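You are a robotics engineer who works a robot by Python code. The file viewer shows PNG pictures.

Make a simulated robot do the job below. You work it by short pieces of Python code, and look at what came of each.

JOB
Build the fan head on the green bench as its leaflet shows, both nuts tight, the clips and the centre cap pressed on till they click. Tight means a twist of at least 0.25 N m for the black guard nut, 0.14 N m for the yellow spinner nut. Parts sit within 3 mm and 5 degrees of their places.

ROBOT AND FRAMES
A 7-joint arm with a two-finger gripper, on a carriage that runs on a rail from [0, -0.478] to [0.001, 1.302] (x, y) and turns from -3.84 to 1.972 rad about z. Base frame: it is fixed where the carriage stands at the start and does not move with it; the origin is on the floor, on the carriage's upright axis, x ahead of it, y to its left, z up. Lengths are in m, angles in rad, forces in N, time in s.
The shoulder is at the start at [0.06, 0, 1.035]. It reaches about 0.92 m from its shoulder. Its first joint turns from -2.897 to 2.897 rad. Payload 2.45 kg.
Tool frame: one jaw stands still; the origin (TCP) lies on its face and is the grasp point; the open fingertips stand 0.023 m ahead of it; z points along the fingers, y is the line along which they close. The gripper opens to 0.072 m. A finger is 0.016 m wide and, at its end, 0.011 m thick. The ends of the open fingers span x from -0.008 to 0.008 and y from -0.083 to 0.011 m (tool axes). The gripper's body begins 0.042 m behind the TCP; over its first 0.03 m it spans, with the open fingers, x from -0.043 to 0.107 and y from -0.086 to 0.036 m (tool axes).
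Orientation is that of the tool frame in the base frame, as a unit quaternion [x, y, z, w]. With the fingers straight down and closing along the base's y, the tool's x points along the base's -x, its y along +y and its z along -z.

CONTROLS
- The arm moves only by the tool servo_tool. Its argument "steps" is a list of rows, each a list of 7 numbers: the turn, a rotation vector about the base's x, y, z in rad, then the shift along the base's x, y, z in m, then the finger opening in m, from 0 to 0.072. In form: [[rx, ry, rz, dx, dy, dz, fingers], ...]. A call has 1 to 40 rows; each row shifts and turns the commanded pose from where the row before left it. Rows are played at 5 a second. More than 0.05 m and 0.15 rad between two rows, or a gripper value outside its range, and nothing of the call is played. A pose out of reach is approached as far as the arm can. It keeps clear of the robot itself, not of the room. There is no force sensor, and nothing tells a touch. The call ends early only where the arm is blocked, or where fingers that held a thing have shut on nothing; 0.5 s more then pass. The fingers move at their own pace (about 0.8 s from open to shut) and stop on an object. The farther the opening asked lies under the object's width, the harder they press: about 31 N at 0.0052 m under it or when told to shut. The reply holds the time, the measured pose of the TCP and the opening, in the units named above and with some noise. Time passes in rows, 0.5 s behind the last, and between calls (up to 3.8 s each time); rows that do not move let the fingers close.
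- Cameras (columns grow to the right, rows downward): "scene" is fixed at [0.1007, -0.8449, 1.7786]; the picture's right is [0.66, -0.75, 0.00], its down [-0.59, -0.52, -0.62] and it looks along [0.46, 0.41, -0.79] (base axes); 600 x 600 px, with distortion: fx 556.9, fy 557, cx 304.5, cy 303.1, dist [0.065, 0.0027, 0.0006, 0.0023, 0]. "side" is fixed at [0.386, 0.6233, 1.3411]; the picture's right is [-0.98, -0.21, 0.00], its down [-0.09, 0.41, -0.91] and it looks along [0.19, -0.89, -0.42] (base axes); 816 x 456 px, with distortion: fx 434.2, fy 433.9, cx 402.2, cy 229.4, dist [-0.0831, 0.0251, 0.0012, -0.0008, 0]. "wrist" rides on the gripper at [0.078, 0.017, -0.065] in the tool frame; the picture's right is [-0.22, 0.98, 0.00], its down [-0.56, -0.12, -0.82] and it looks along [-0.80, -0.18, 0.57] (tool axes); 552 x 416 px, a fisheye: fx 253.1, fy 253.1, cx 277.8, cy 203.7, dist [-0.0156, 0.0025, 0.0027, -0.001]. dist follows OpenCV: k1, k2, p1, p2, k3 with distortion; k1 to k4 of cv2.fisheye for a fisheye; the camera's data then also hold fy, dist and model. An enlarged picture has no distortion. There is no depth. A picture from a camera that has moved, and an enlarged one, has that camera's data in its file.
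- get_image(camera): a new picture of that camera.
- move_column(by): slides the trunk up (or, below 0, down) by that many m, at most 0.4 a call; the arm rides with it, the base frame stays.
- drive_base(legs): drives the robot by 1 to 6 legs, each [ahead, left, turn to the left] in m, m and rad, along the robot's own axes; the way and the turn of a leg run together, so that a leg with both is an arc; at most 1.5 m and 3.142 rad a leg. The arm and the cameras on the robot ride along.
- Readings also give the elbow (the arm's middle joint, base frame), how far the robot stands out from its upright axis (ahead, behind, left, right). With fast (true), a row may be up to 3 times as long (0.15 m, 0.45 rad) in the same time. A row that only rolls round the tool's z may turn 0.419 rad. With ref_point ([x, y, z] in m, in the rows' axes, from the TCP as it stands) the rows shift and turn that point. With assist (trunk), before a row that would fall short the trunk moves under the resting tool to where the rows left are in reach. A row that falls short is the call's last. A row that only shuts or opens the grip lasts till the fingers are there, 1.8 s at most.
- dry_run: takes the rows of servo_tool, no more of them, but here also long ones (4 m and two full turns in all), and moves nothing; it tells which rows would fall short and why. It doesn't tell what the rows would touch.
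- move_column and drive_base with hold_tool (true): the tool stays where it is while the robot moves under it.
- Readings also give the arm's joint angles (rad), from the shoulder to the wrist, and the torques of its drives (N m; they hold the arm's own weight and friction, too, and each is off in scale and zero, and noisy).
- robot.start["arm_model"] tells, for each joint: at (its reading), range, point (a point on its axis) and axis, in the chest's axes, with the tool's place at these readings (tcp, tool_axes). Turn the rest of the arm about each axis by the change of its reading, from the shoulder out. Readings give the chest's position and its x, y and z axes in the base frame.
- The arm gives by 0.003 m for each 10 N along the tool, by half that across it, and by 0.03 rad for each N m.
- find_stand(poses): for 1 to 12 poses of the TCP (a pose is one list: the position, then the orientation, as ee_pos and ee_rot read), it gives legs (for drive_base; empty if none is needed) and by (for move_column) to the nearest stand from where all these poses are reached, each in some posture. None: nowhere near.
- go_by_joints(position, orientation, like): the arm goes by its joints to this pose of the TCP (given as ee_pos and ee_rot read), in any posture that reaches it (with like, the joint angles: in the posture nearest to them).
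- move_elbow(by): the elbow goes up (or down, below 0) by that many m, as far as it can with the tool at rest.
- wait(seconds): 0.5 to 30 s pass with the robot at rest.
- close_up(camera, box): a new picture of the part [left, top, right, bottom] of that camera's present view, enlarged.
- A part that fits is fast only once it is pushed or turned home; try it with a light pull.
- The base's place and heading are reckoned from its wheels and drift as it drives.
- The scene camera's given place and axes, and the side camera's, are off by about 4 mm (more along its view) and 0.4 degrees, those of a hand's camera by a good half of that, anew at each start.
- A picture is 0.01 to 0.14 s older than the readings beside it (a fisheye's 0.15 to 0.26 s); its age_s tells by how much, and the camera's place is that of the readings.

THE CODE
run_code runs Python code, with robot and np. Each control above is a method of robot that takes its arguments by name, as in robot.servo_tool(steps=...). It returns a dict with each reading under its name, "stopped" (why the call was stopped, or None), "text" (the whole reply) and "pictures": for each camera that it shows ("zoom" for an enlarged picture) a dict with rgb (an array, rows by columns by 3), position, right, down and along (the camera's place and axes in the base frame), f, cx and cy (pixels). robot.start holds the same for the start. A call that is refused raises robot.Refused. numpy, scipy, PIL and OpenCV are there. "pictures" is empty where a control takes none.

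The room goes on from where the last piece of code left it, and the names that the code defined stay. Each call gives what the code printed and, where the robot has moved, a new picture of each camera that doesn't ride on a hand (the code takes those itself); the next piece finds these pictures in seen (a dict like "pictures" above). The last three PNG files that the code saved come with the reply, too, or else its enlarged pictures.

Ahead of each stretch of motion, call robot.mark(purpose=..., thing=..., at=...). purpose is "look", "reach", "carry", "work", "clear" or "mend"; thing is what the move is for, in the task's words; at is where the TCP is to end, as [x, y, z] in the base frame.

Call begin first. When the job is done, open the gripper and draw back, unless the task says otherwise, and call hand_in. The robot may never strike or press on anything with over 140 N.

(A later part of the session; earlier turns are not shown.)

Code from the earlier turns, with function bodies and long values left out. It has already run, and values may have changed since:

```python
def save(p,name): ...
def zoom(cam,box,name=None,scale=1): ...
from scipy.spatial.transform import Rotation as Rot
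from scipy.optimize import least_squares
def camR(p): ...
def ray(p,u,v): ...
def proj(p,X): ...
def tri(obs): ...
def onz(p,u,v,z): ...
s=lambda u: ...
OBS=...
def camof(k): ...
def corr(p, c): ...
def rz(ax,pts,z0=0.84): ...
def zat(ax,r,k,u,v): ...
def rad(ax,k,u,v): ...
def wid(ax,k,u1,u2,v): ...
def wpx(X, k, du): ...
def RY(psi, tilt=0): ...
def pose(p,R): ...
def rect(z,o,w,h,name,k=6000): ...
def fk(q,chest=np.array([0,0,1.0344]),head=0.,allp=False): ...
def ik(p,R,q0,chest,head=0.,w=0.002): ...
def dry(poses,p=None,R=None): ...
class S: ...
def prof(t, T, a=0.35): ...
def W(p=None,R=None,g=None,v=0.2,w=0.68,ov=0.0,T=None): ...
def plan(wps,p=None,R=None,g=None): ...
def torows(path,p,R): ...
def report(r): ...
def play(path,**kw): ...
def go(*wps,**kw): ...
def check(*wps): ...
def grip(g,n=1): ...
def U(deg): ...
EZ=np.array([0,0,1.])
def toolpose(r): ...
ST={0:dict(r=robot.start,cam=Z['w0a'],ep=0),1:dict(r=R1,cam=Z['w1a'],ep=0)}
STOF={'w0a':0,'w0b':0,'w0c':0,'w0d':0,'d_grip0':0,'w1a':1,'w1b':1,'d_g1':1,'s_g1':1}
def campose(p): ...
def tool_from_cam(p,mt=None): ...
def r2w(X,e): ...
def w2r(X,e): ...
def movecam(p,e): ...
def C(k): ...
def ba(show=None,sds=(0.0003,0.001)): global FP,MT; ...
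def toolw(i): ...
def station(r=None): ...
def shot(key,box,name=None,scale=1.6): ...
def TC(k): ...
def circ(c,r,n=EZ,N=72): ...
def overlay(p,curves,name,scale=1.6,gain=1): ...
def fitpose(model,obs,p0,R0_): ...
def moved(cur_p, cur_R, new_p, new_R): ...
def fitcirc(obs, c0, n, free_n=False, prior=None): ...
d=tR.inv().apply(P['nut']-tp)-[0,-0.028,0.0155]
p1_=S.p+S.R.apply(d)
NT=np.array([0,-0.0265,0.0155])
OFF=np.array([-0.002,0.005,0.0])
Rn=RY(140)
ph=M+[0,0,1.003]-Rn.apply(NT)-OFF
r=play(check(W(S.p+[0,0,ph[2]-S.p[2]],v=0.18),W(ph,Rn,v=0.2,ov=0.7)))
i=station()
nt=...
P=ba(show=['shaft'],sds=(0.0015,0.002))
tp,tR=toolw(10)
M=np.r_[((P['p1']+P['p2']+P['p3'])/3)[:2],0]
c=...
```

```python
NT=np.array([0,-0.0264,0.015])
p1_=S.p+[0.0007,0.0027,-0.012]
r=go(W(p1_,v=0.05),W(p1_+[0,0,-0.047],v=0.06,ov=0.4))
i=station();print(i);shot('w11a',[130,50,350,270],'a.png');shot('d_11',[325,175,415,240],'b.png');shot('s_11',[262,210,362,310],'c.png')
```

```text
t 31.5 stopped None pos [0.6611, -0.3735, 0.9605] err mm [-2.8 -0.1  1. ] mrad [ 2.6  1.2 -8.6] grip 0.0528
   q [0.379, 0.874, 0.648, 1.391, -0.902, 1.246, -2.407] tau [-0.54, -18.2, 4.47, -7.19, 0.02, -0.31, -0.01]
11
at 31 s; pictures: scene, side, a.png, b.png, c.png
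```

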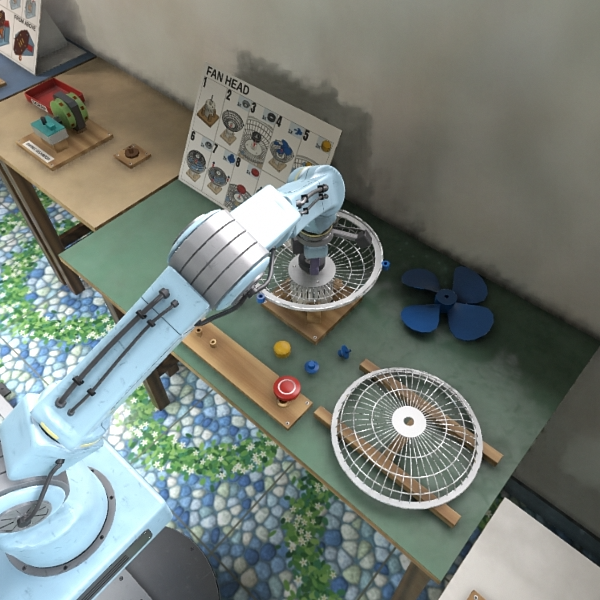

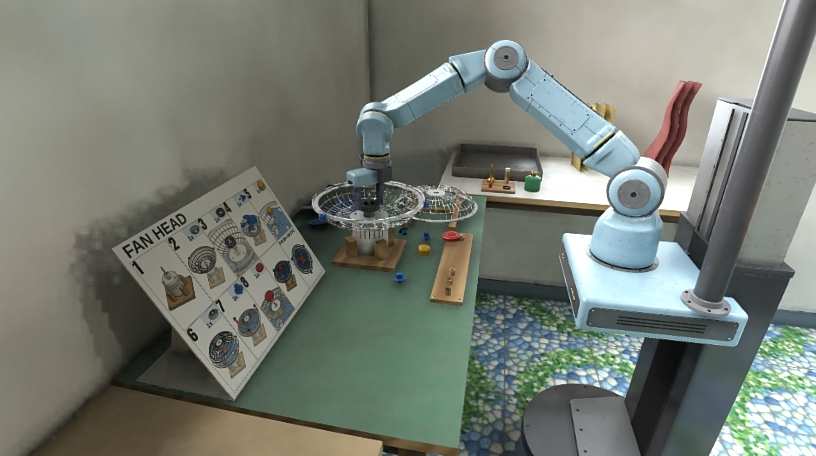

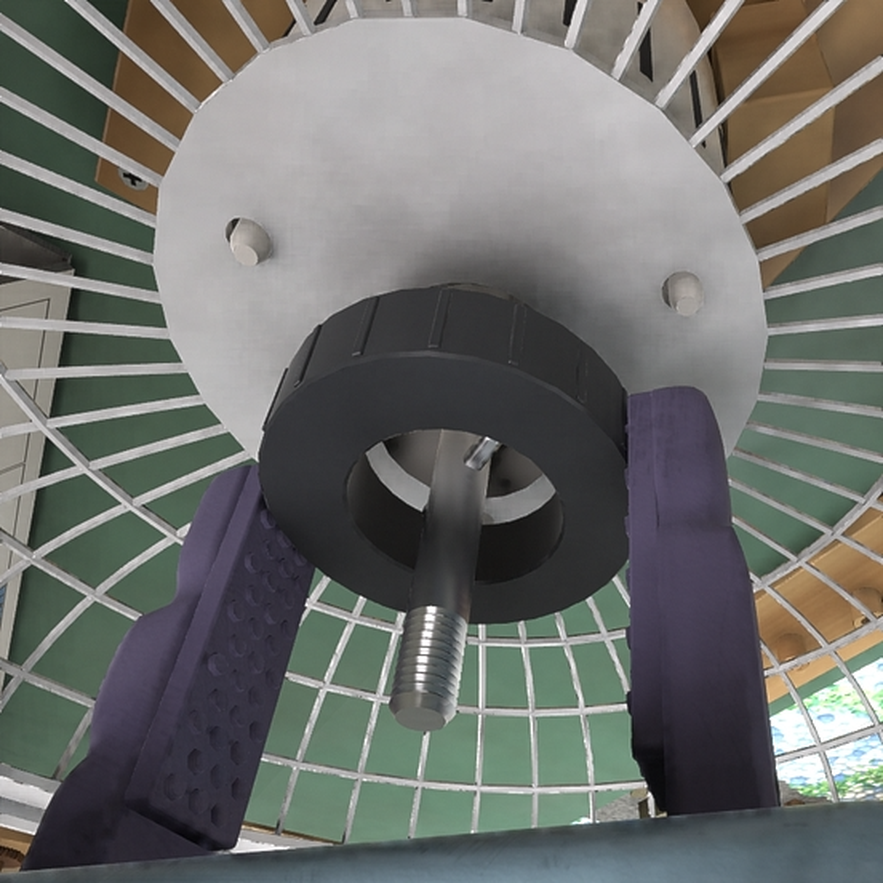

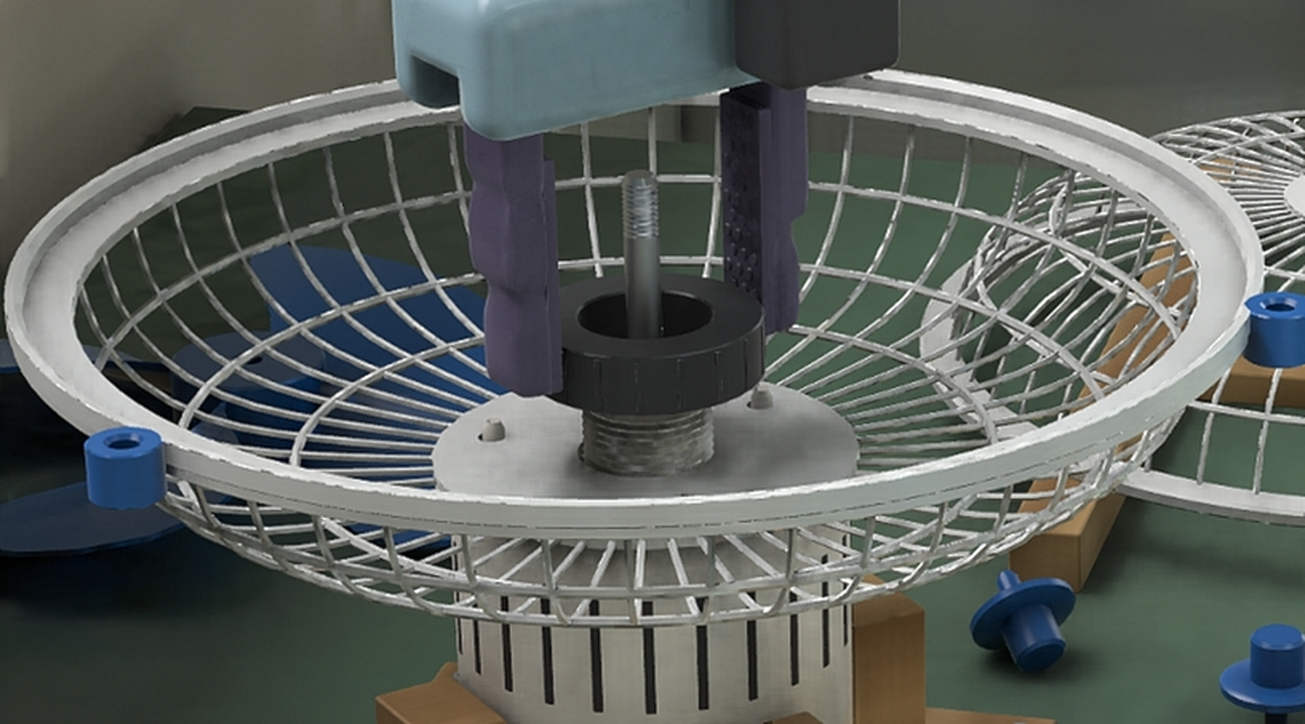

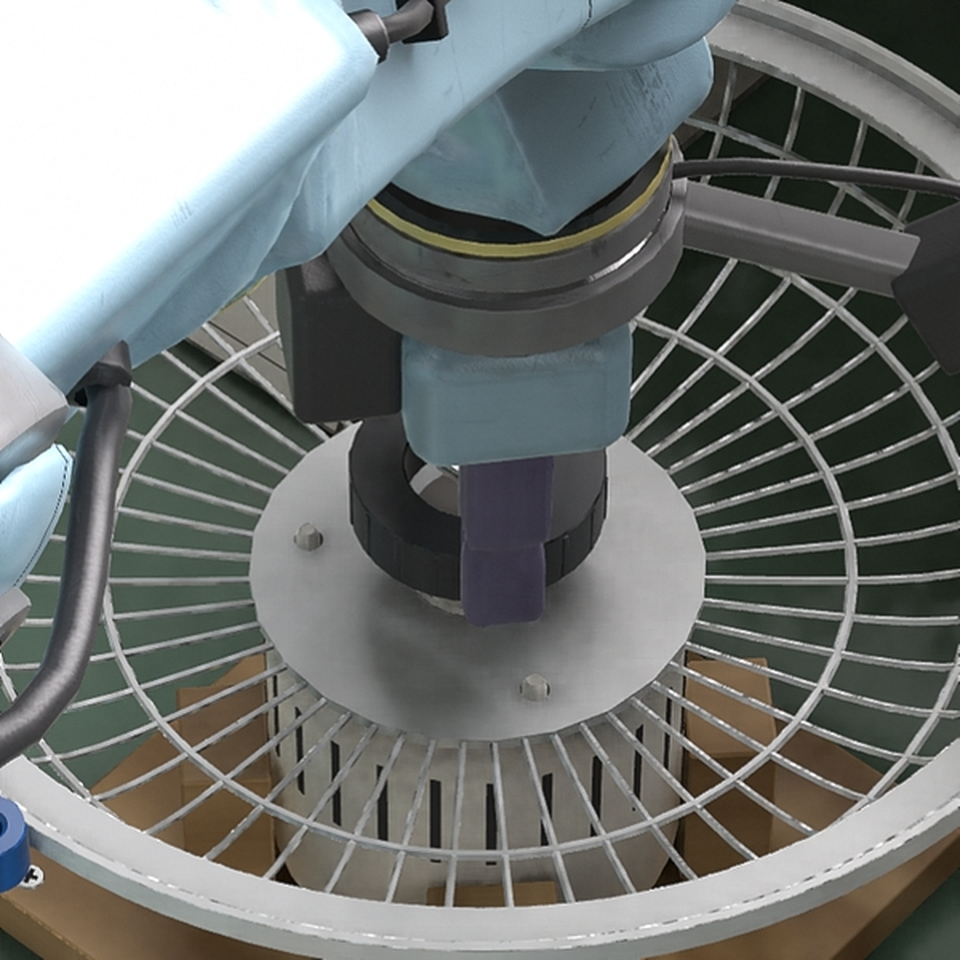

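```python
def locate(obs,Pts=None,sr=0.004):
    # true tool pose in the world from wrist pictures of known points
    Pts=P if Pts is None else Pts
    p0_,R0_=toolpose(ST[STOF[list(obs)[0]]]['r'])
    def res(x):
        R=Rot.from_rotvec(x[3:])*R0_;r=[]
        for k,d in obs.items():
            for n,uv in d.items(): r+=list((proj(TC(k),R.inv().apply(Pts[n]-x[:3]))[0]-s(np.array(uv,float)))/0.7)
        return r+list(x[3:]/sr)+list((x[:3]-p0_)/0.01)
    o=least_squares(res,np.r_[p0_,0,0,0],x_scale=0.001);print('  locate res',np.round(o.fun[:-3],1));return o.x[:3],Rot.from_rotvec(o.x[3:])*R0_
OBS['w11a']=dict(shaft=(419,719),p2=(246.5,256),p3=(686,306))
tp,tR=locate({'w11a':OBS['w11a']});c1=tp+tR.apply(nt)-M;print(c1,tR.apply(EZ))
c2=fitcirc([(C('d_11'),0.0158,0,[(578,318),(712,312),(645,290),(645,339)]),(C('s_11'),0.027,-0.001,[(350,465),(606,460)]),(C('s_11'),0.0158,0,[(404,455),(455,514)])],[0.678,-0.35,0.944],EZ)-M;print(c2)
e=(c1+c2)/2;assert np.linalg.norm(e[:2])<0.002
ZN=S.p[2]-(e[2]-0.0142)   # commanded z minus the nut's underside
t0=np.array(S.last['joint torques'])
r=go(W(S.p+[-e[0],-e[1],-0.002],T=0.4),W([S.p[0]-e[0],S.p[1]-e[1],ZN+0.9205],v=0.02,ov=0.2))
while True:
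    dt=np.array(r['joint torques'])-t0;print('underside',S.p[2]-ZN,'dtau',dt)
    if dt[1]>1.5 or S.p[2]-ZN<0.912: break
    r=go(W(S.p-[0,0,0.004],T=0.4))
i=station();print(i);shot('w12a',[130,50,350,270],'a.png');shot('d_12',[325,175,415,240],'b.png')
```

```text
locate res [ 0.7 -0.2 -0.7 -0.4 -0.1  0.8  0.4 -0.8 -0.7]
[-0.0003 -0.0003  0.9443] [ 0.0022  0.0042 -1.    ]
  circle res mm [-0.78 -0.47 -0.7  -0.6  -0.16 -0.25 -0.15 -0.29]
[-0.0001 -0.0004  0.9442]
t 32.6 stopped None pos [0.6628, -0.3717, 0.9502] err mm [-1.3  1.3  0.3] mrad [ 2.6  1.2 -8.6] grip 0.0528
   q [0.375, 0.888, 0.642, 1.396, -0.904, 1.225, -2.395] tau [-0.58, -18.15, 4.57, -6.96, 0.01, -0.3, -0.09]
underside 0.9205 dtau [-0.04  0.05  0.1   0.23 -0.01  0.01 -0.08]
t 33.3 stopped None pos [0.6626, -0.3733, 0.9467] err mm [-1.5 -0.3  0.8] mrad [-0.   0.  -8.6] grip 0.0528
   q [0.374, 0.894, 0.641, 1.4, -0.906, 1.218, -2.389] tau [-1.81, -18.56, 4.9, -7.01, 0.05, -0.28, -0.02]
underside 0.9165 dtau [-1.27 -0.36  0.43  0.18  0.03  0.03 -0.01]
t 33.9 stopped None pos [0.6626, -0.3733, 0.9467] err mm [-1.5 -0.3  4.8] mrad [ 1.9 -0.7 -8.6] grip 0.0528
   q [0.374, 0.894, 0.639, 1.398, -0.906, 1.216, -2.386] tau [-2.79, -14.24, 5.12, -4.53, 0.5, -0.68, -0.04]
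underside 0.9125 dtau [-2.25  3.96  0.65  2.66  0.48 -0.37 -0.03]
12
at 34 s; pictures: scene, side, a.png, b.png
```

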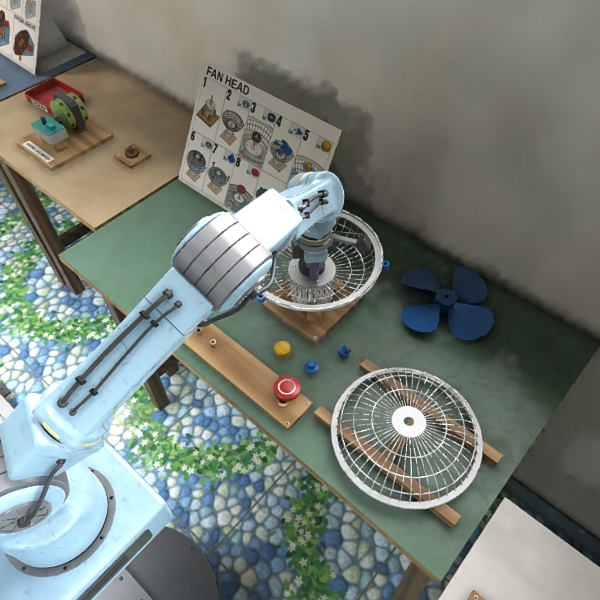

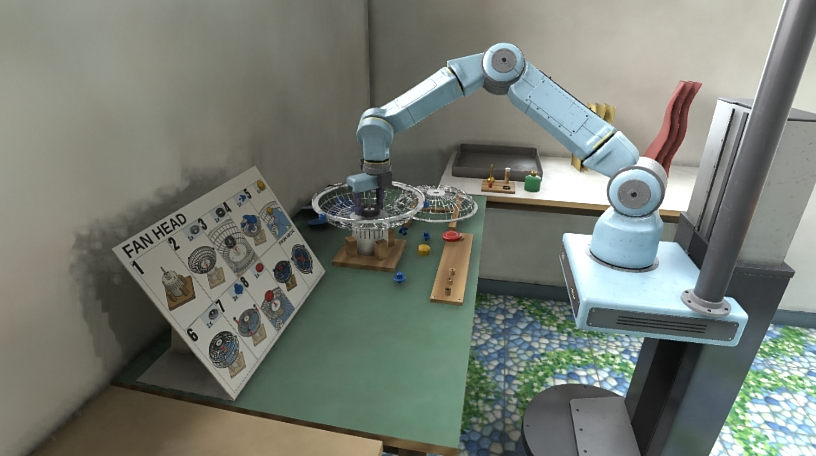

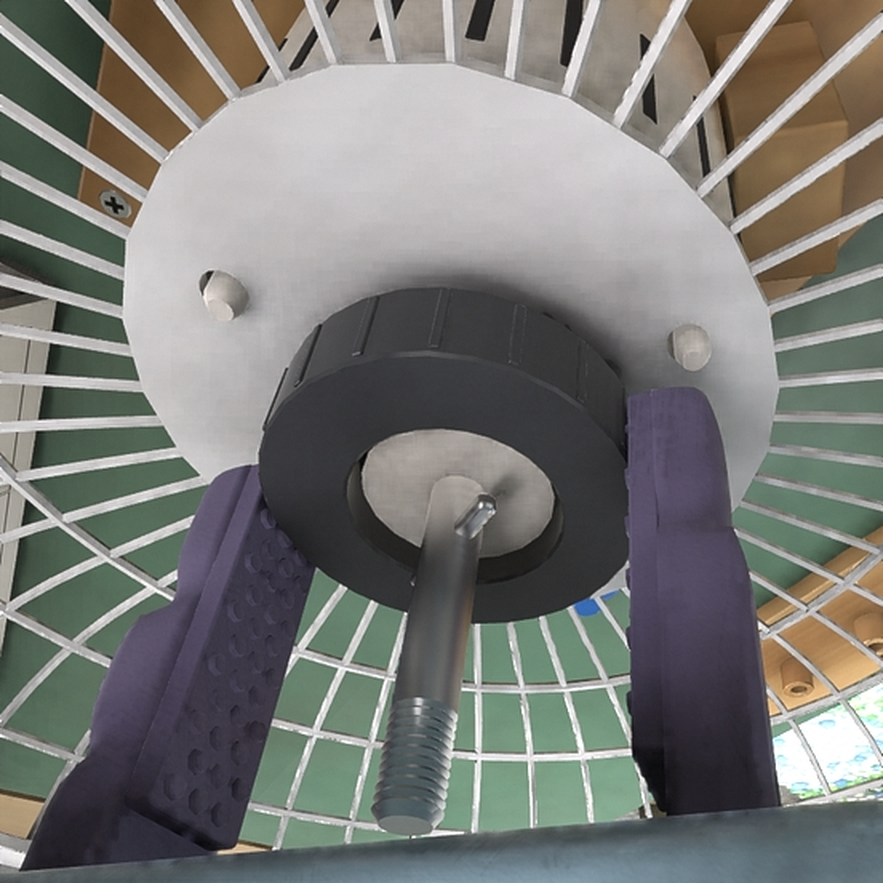

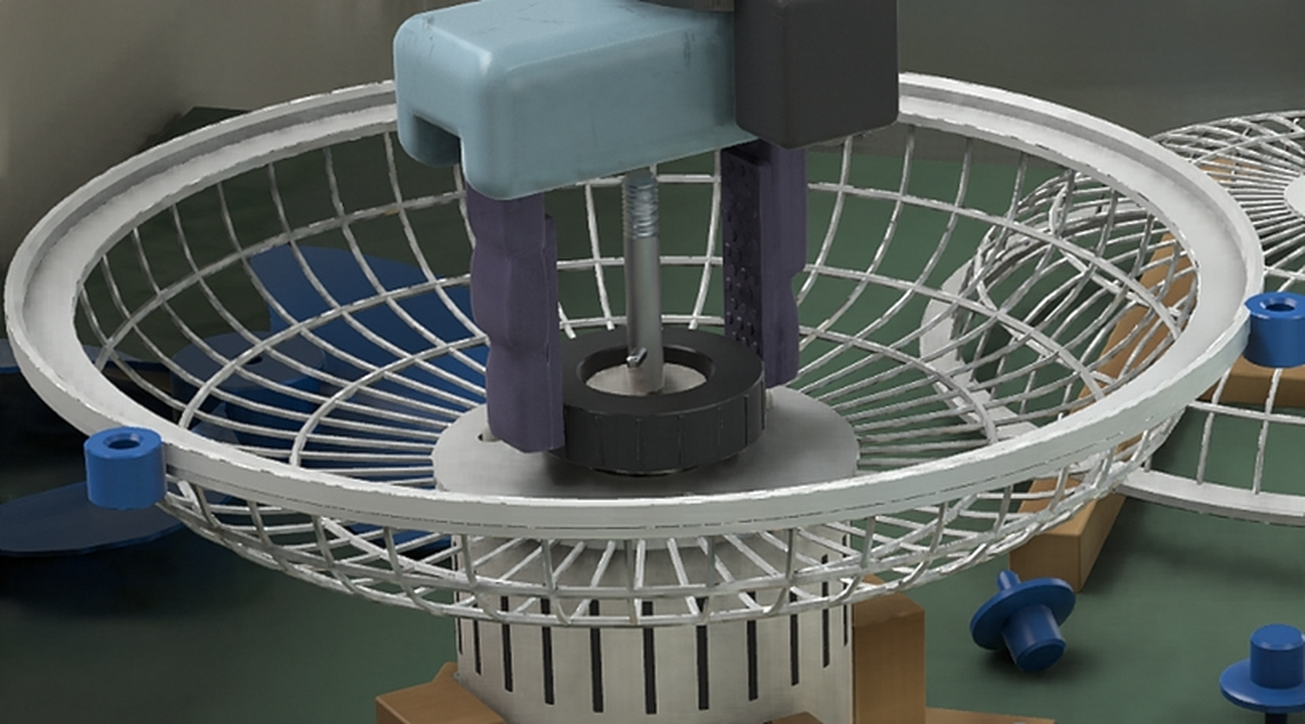

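```python
def arc(ref,deg,dz=0.,g=None,step=0.145,p=None,R=None):
    # turn about the upright through the tool point ref
    p=S.p if p is None else p;R=S.R if R is None else R;g=S.g if g is None else g
    c=p+R.apply(ref);a=np.radians(deg);Tc=abs(a)/step*0.2;ramp=min(0.4,Tc);T=Tc+ramp;n=int(np.ceil(T/0.2));out=[]
    for i in range(1,n+1):
        k=prof(T*i/n,T,ramp/T);Rn=Rot.from_rotvec([0,0,a*k])*R;out.append((c+[0,0,dz*k]-Rn.apply(ref),Rn,g))
    return out
robot.mark(purpose='work',thing='black guard nut',at=arc(NT,-320)[-1][0].tolist())
r=play(arc(NT,-150,-0.0005))
i=station();print(i);shot('w13a',[130,50,350,270],'a.png');shot('d_13',[325,175,415,240],'b.png')
```

```text
t 38.4 stopped None pos [0.684, -0.3273, 0.9455] err mm [-1.6 -0.5  4.1] mrad [-6.   0.5 -3.7] grip 0.0528
   q [-0.009, 0.864, 0.091, 1.283, -0.41, 1.175, -0.023] tau [-1.97, -16.65, 2.09, -5.89, 0.35, -0.17, -0.17]
13
at 38 s; pictures: scene, side, a.png, b.png
```

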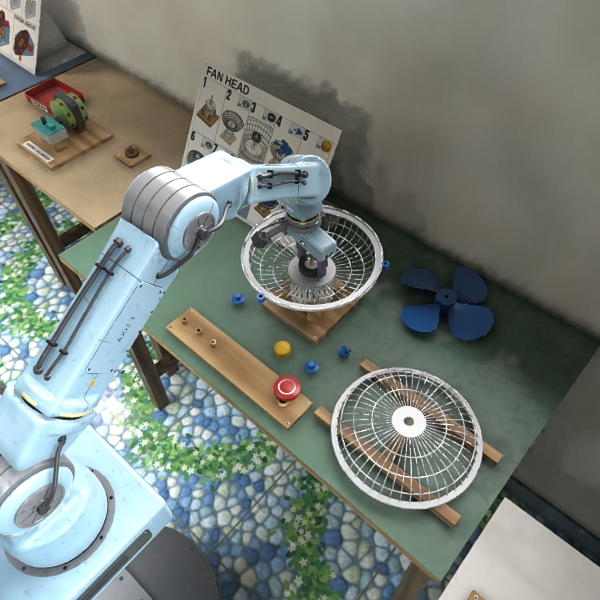

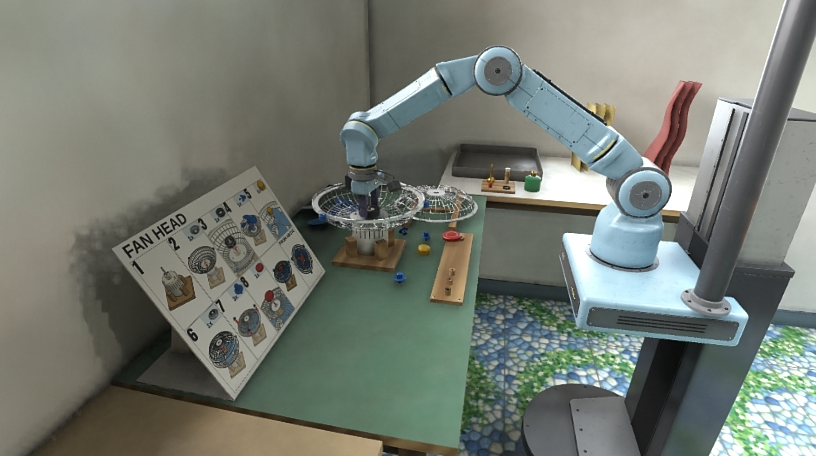

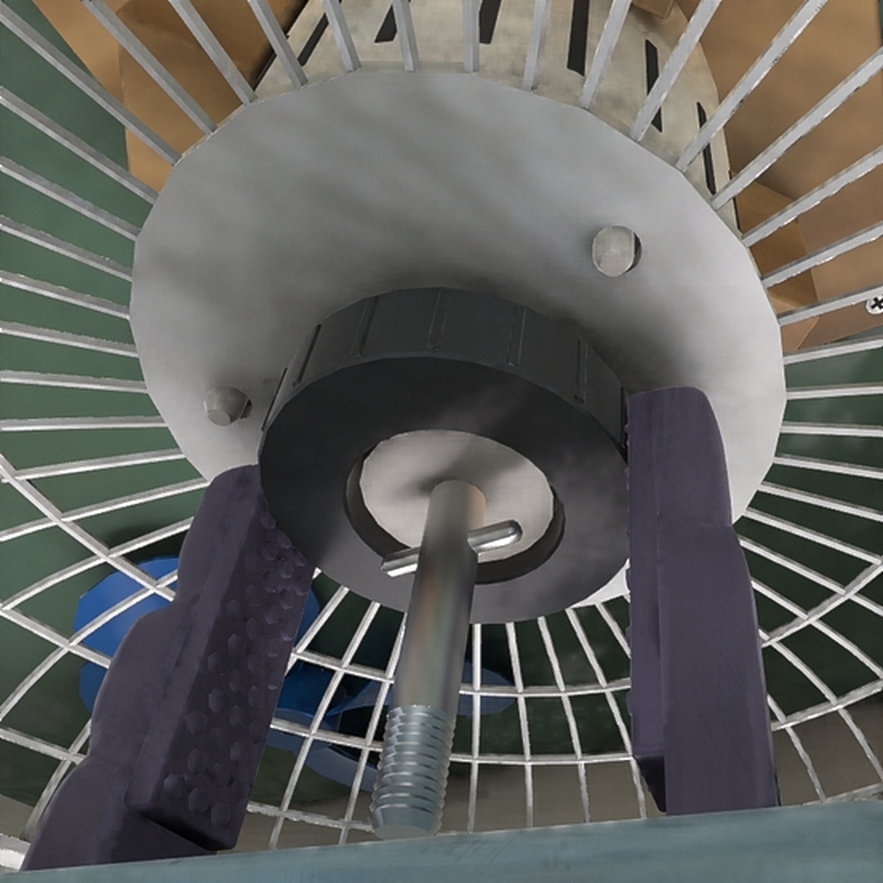

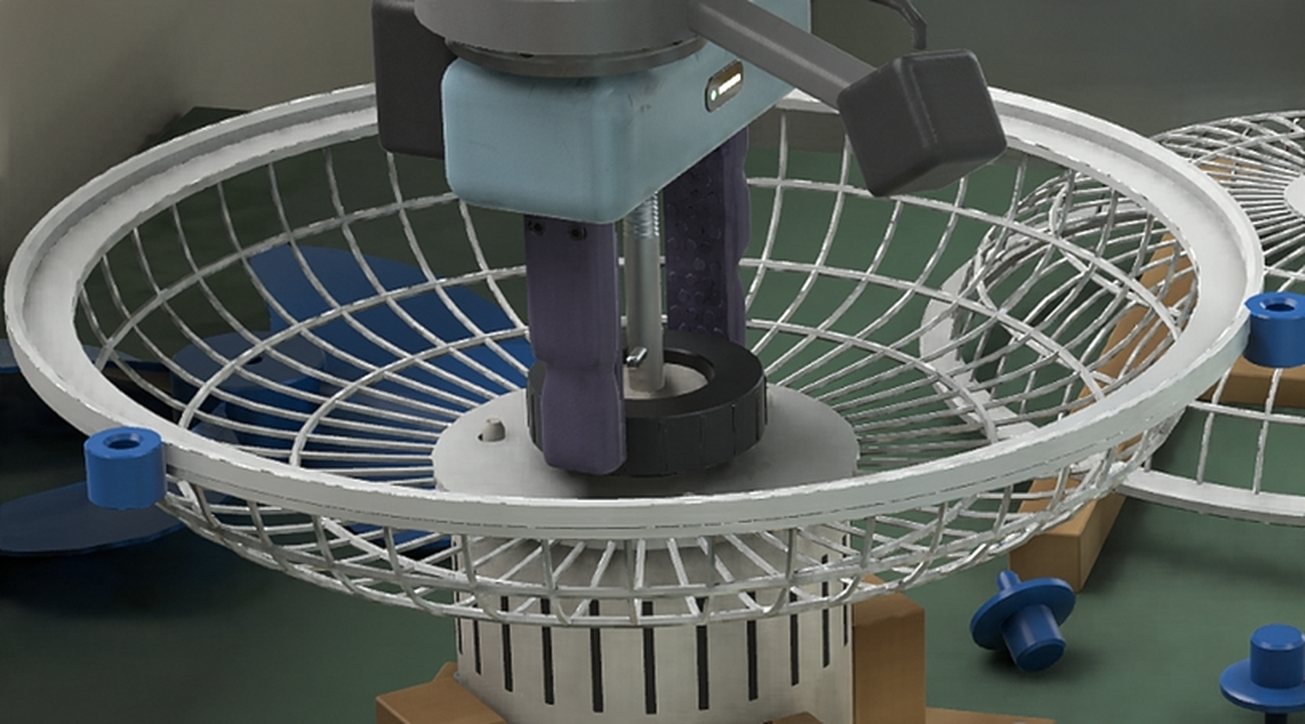

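```python
path=arc(NT,-170,-0.001)
print(robot.dry_run(steps=torows(path,S.p,S.R))['text'])
r=play(path);print(r['text'])
i=station();print(i);shot('w14a',[130,50,350,270],'a.png');shot('d_14',[325,175,415,240],'b.png')
```

```text
every row is in reach
t 43.3 stopped None pos [0.6802, -0.3799, 0.9451] err mm [-0.8 -0.7  4.7] mrad [ 2. -6. -2.] grip 0.0528
   q [-0.314, 0.937, -0.656, 1.319, 0.246, 1.267, 2.375] tau [-2.51, -16.19, -2.97, -5.63, 0.13, 0.65, -0.1]
time: 43.3
ee_pos: [0.6802, -0.3799, 0.9451]
ee_rot: [1.0, -0.001, 0.003, -0.001]
grip_width: 0.0528
joint angles: [-0.314, 0.937, -0.656, 1.319, 0.246, 1.267, 2.375]
joint torques: [-2.51, -16.19, -2.97, -5.63, 0.13, 0.65, -0.1]
elbow: [0.3954, -0.2781, 1.252]
joints allow a turn about the tool's z of: [1.745, -6.283]
trunk travel left (down, up): [-0.518, 0.072]
robot x, y, heading: [-0.0039, -0.3658, 0.009]
stands out: [0.787, 0.228, 1.879, 0.322]
chest position: [-0.0, -0.3669, 1.0346]
chest axes: [[1.0, 0.0062, 0.0001], [-0.0062, 1.0, 0.0002], [-0.0001, -0.0002, 1.0]]
14
at 43 s; pictures: scene, side, a.png, b.png
```

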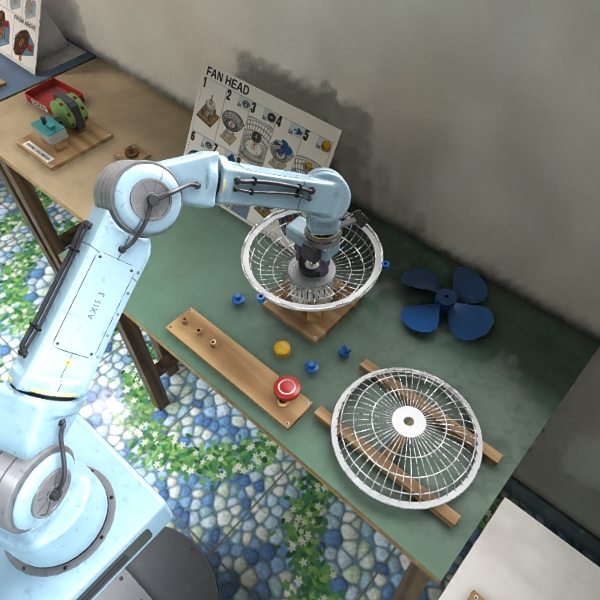

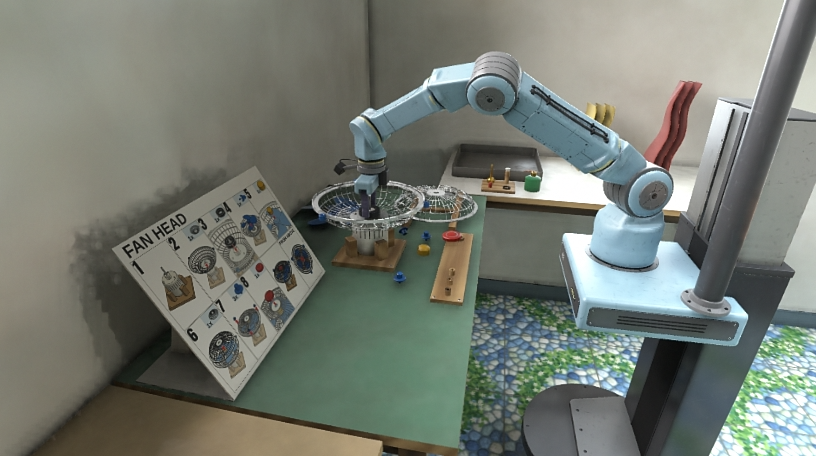

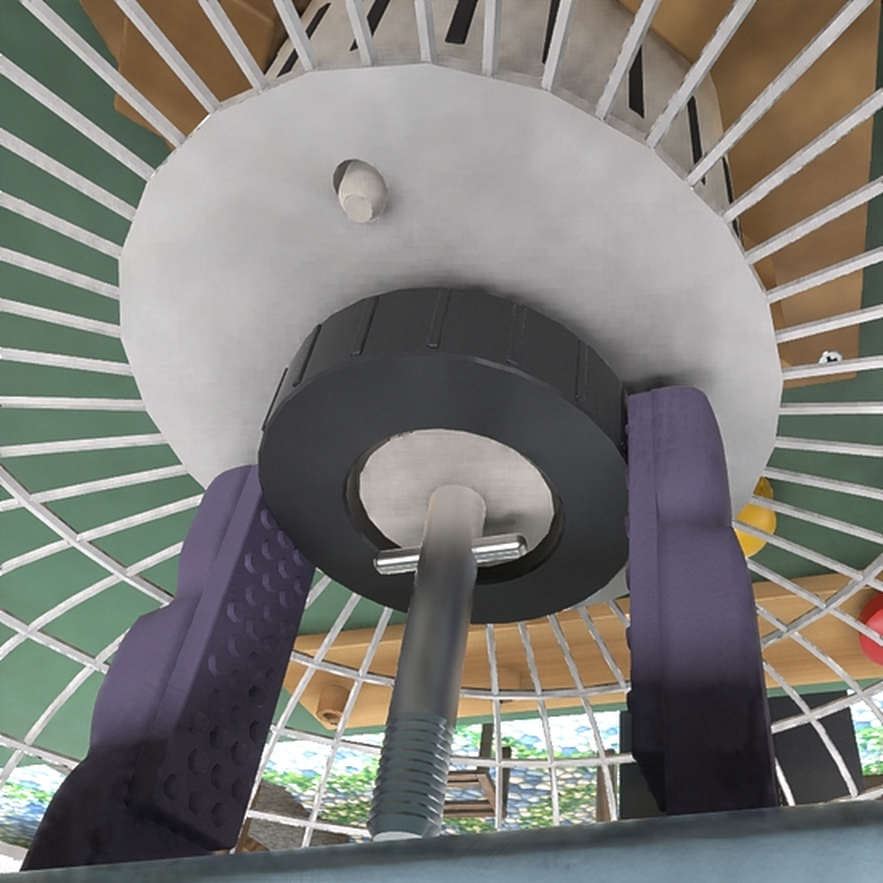

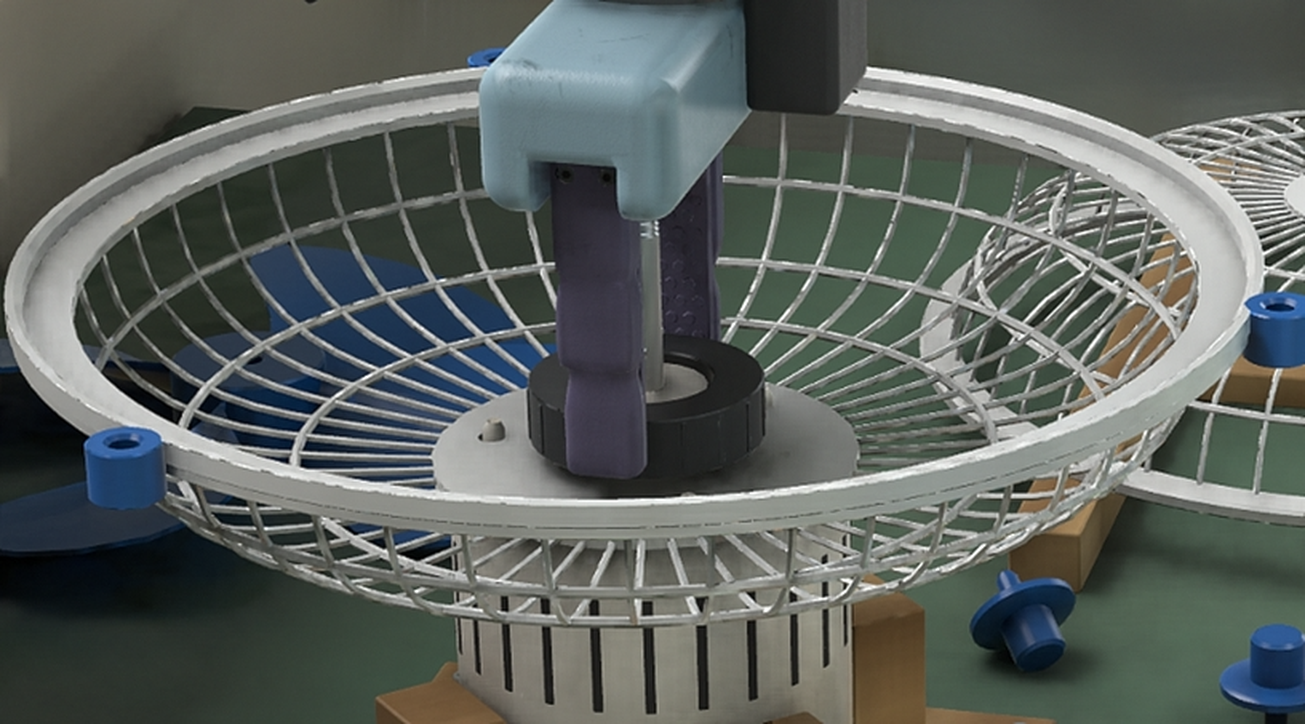

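```python
def play_ref(path,ref):
    rows=torows([(a+b.apply(ref),b,g) for a,b,g in path],S.p+S.R.apply(ref),S.R)
    for row in rows:
        for j in range(6):
            if abs(row[j])<1e-9: row[j]=0.0
    r=robot.servo_tool(steps=rows,ref_point=[float(x) for x in S.R.apply(ref)]);S.p,S.R,S.g=path[-1];report(r)
    if r['stopped']: print(r['text'])
    return r
def windback(ref,deg,gopen,unload,lift=0.012,gap=0.0008):
    c=S.p+S.R.apply(ref);R=S.R;ref2=np.array([ref[0],-gopen/2,ref[2]]);out=[]
    def add(a,rf,dz,g): Rn=Rot.from_rotvec([0,0,a])*R;out.append((c+[0,0,dz]-Rn.apply(rf),Rn,g))
    A=np.radians(deg);mid=(ref+ref2)/2
    add(0,ref,unload,S.g);add(0,ref,unload,gopen);add(0,mid,unload+lift*0.25,gopen);add(0.05,ref2,unload+lift*0.7,gopen);add(0.195,ref2,unload+lift,gopen)
    rest=A-0.39;n=int(np.ceil((rest-0.54)/0.38));steps=[0.27]+[(rest-0.54)/n]*n+[0.27];a=0.195
    for st_ in steps: a+=st_;add(a,ref2,unload+lift,gopen)
    add(A-0.05,ref2,unload+lift*0.7,gopen);add(A,ref2,unload+lift*0.25,gopen);add(A,mid,unload,gopen);add(A,ref-[0,gap,0],unload,gopen)
    return play_ref(out,ref2)
def zon(cam,axis_xy,u,v,r_=0.004):
    o,d=ray(cam,s(u),s(v)); a=d[:2]@d[:2]; e=o[:2]-axis_xy; b=2*e@d[:2]; c=e@e-r_*r_
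    t=(-b-np.sqrt(max(b*b-4*a*c,0)))/2/a; return (o+t*d)[2]
for k,u,v in [('w12a',422,697),('w13a',420,705),('w14a',418,714)]: print(k,'nut top',0.9638-(nt[2]-zon(TC(k),nt[:2],u,v)))
r=play(arc(NT,-45,0.0))
c=S.p+S.R.apply(NT)
r=windback(NT,370,0.064,0.004)
i=station();print(i);shot('w15a',[130,50,350,270]);shot('d_15',[325,175,415,240],'b.png')
overlay(TC('w15a'),[circ(nt,0.0158),circ(nt,0.0265)],'a.png')
```

```text
w12a nut top 0.930889876857337
w13a nut top 0.9298060987853647
w14a nut top 0.9286070294366257
t 45.1 stopped None pos [0.6614, -0.372, 0.9441] err mm [-1.  -0.5  3.7] mrad [-3.1 -7.4 -3.1] grip 0.0528
   q [-0.506, 1.037, -1.012, 1.415, 0.51, 1.4, 2.916] tau [-2.86, -15.95, -5.04, -4.38, 0.11, 0.4, -0.1]
Traceback (most recent call last):
  File "code37", line 25, in <module>
    r=windback(NT,370,0.064,0.004)
  File "code37", line 18, in windback
    return play_ref(out,ref2)
  File "code37", line 7, in play_ref
    r=robot.servo_tool(steps=rows,ref_point=[float(x) for x in S.R.apply(ref)]);S.p,S.R,S.g=path[-1];report(r)
Refused: row 6 steps farther than a row can; nothing moved
at 45 s; pictures: scene, side
```

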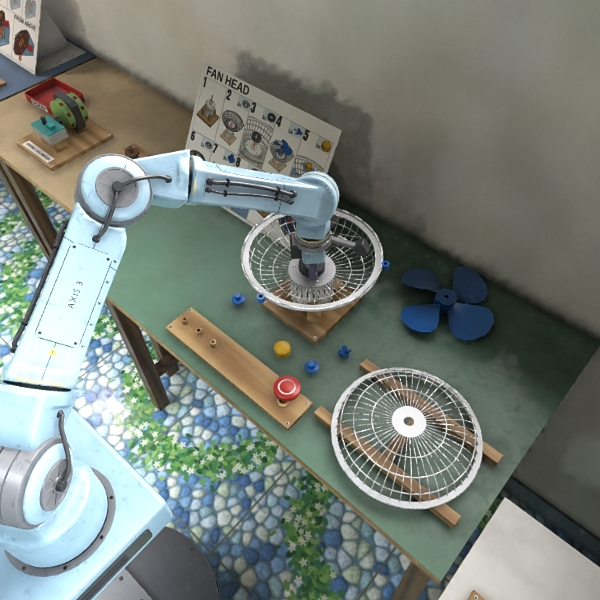

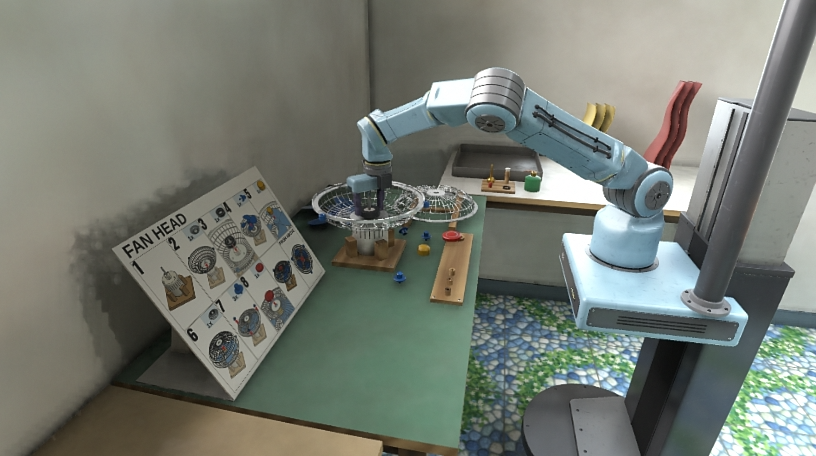

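```python
def windback(ref,deg,gopen,unload,lift,gap=0.001,side=0.004):
    c=S.p+S.R.apply(ref)+[0,0,unload];R=S.R;y=np.array([0,1.,0])
    out=[(S.p+[0,0,unload],R,S.g),(S.p+[0,0,unload],R,gopen)]
    p0_=out[-1][0];up=p0_+R.apply(y)*side+[0,0,lift]
    out+=plan([W(p0_+R.apply(y)*side,T=0.4),W(up,v=0.18,ov=0.25)],p0_,R,gopen)
    A=np.radians(deg);n=int(np.ceil((A-0.8)/0.41));a=0
    for st_ in [0.12,0.28]+[(A-0.8)/n]*n+[0.28,0.12]:
        a+=st_;out.append((out[-1][0],Rot.from_rotvec([0,0,a])*R,gopen))
    R2=out[-1][1];pe=c-R2.apply(ref)+R2.apply(y)*gap;ps=pe+R2.apply(y)*(side-gap)
    dxy=np.linalg.norm((ps-up)[:2])
    out+=plan([W([ps[0],ps[1],up[2]],v=0.15),W(ps,v=0.12,ov=0.2 if dxy<0.005 else 0.3),W(pe,T=0.4,ov=0.2)],out[-1][0],R2,gopen)
    print(len(out),'rows');return play(out)
def torows(path,p,R):
    rows=[]
    for a,b,g in path:
        rows.append([float(x) if abs(x)>1e-9 else 0.0 for x in list((b*R.inv()).as_rotvec())+list(a-p)+[g]]);p,R=a,b
    return rows
r=windback(NT,360,0.064,0.0035,0.066)
i=station();print(i);shot('w15a',[130,50,350,270]);shot('d_15',[325,175,415,240],'b.png')
overlay(TC('w15a'),[circ(nt,0.0158),circ(nt,0.0265)],'a.png')
```

```text
32 rows
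t 51.9 stopped None pos [0.6593, -0.3715, 0.9449] err mm [-2.4  0.7  1. ] mrad [-5.2 -2.2 -3.1] grip 0.0635
   q [0.267, 0.84, 0.436, 1.415, -0.705, 1.138, -2.393] tau [-0.83, -18.05, 3.01, -7.86, -0.05, -0.15, -0.13]
15
at 52 s; pictures: scene, side, b.png, a.png
```

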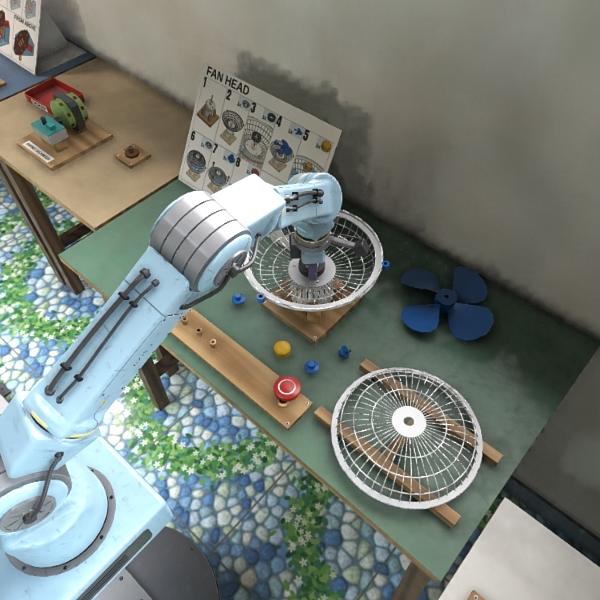

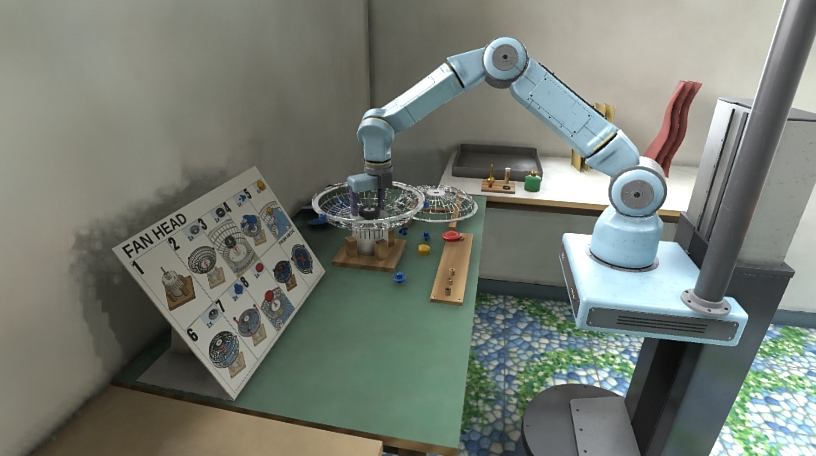

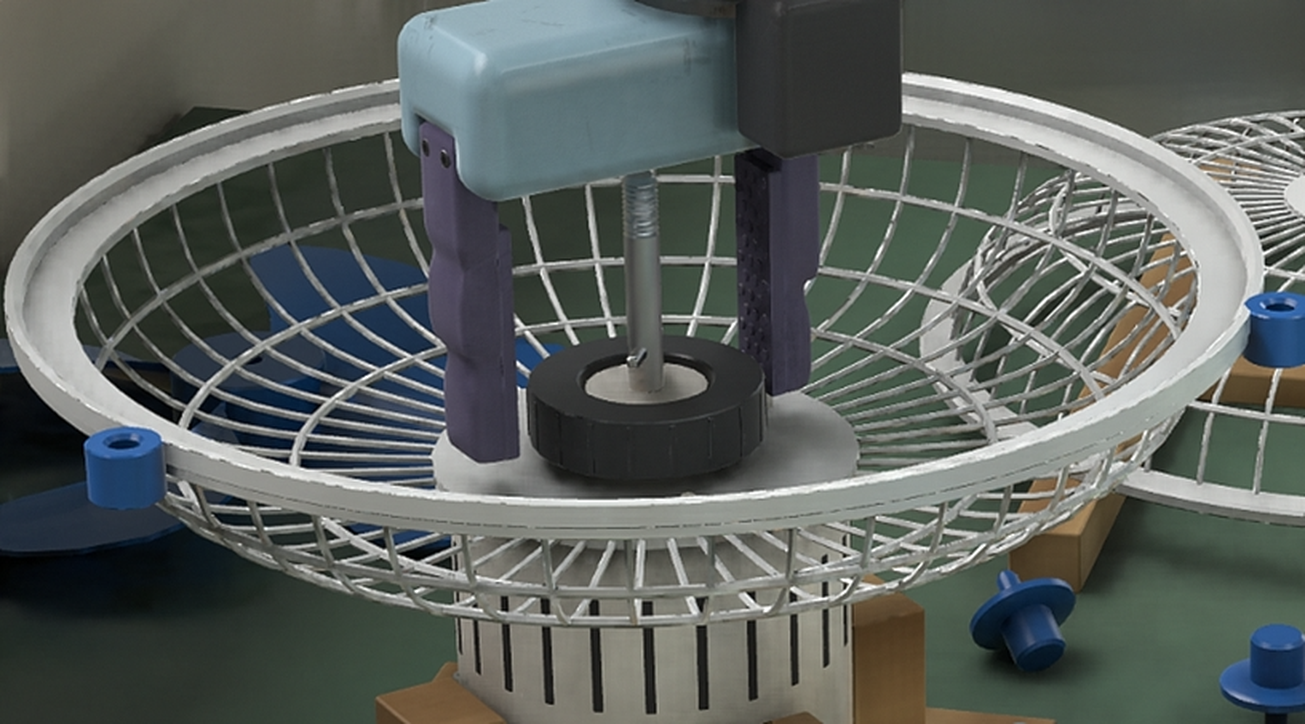

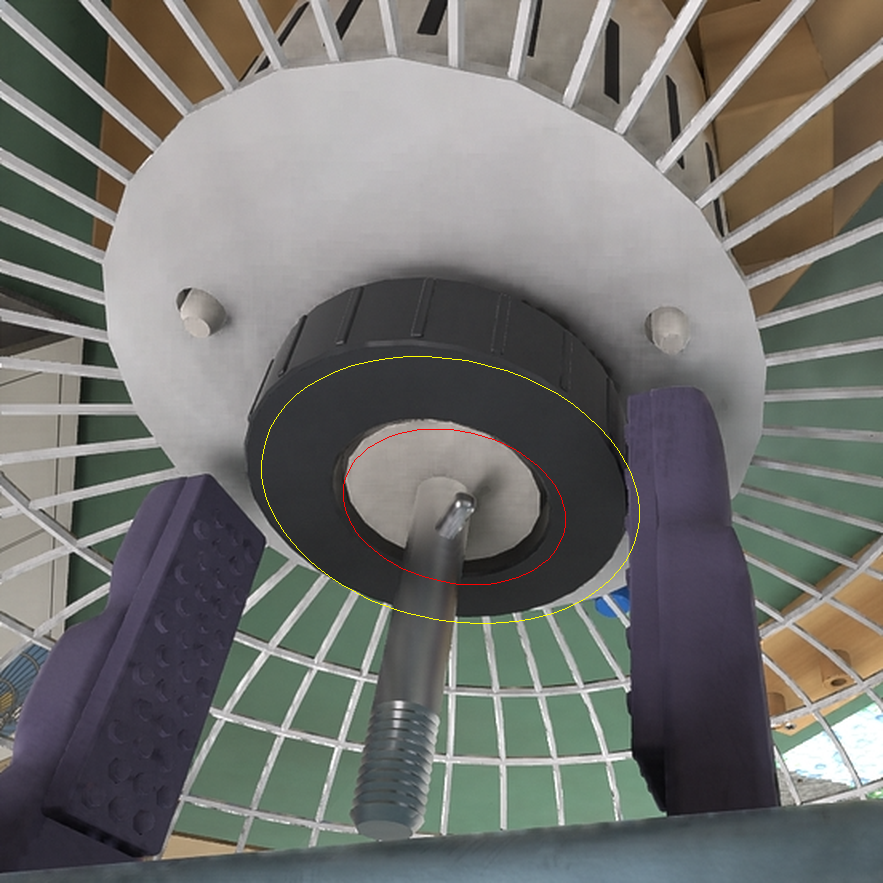

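```python
p1_=S.p+S.R.apply([0,-0.0018,0.0006])
r=play([(p1_,S.R,0.06),(p1_,S.R,0.0)])
for a in [-200,-150]:
    r=play(arc(NT,a,0.0025*a/360))
    if r['stopped'] or abs(r['joint torques'][6]+0.06)>0.3: break
i=station();print(i);shot('w16a',[130,50,350,270],'a.png');shot('d_16',[325,175,415,240],'b.png')
```

```text
t 53.0 stopped None pos [0.6616, -0.3723, 0.945] err mm [-1.3 -1.4  1.7] mrad [-5.2 -2.2 -5. ] grip 0.0527
   q [0.264, 0.843, 0.435, 1.41, -0.707, 1.141, -2.391] tau [-1.73, -17.38, 3.82, -7.55, 0.14, -0.64, -0.04]
t 58.7 stopped None pos [0.7043, -0.3425, 0.9462] err mm [-1.2 -1.4  4.3] mrad [ 3.8  2.3 -3.3] grip 0.0527
   q [-0.223, 0.942, -0.393, 1.178, 0.005, 1.281, 0.597] tau [-3.09, -17.85, -1.2, -7.09, 0.5, -0.38, 0.02]
t 63.2 stopped None pos [0.6653, -0.3747, 0.9435] err mm [-1.2 -0.8  2.6] mrad [-4.4 -0.7 -2.9] grip 0.0527
   q [-0.525, 1.096, -1.107, 1.391, 0.557, 1.489, 2.674] tau [-5.02, -16.34, -4.26, -5.48, 1.11, 0.27, 0.02]
16
at 63 s; pictures: scene, side, a.png, b.png
```

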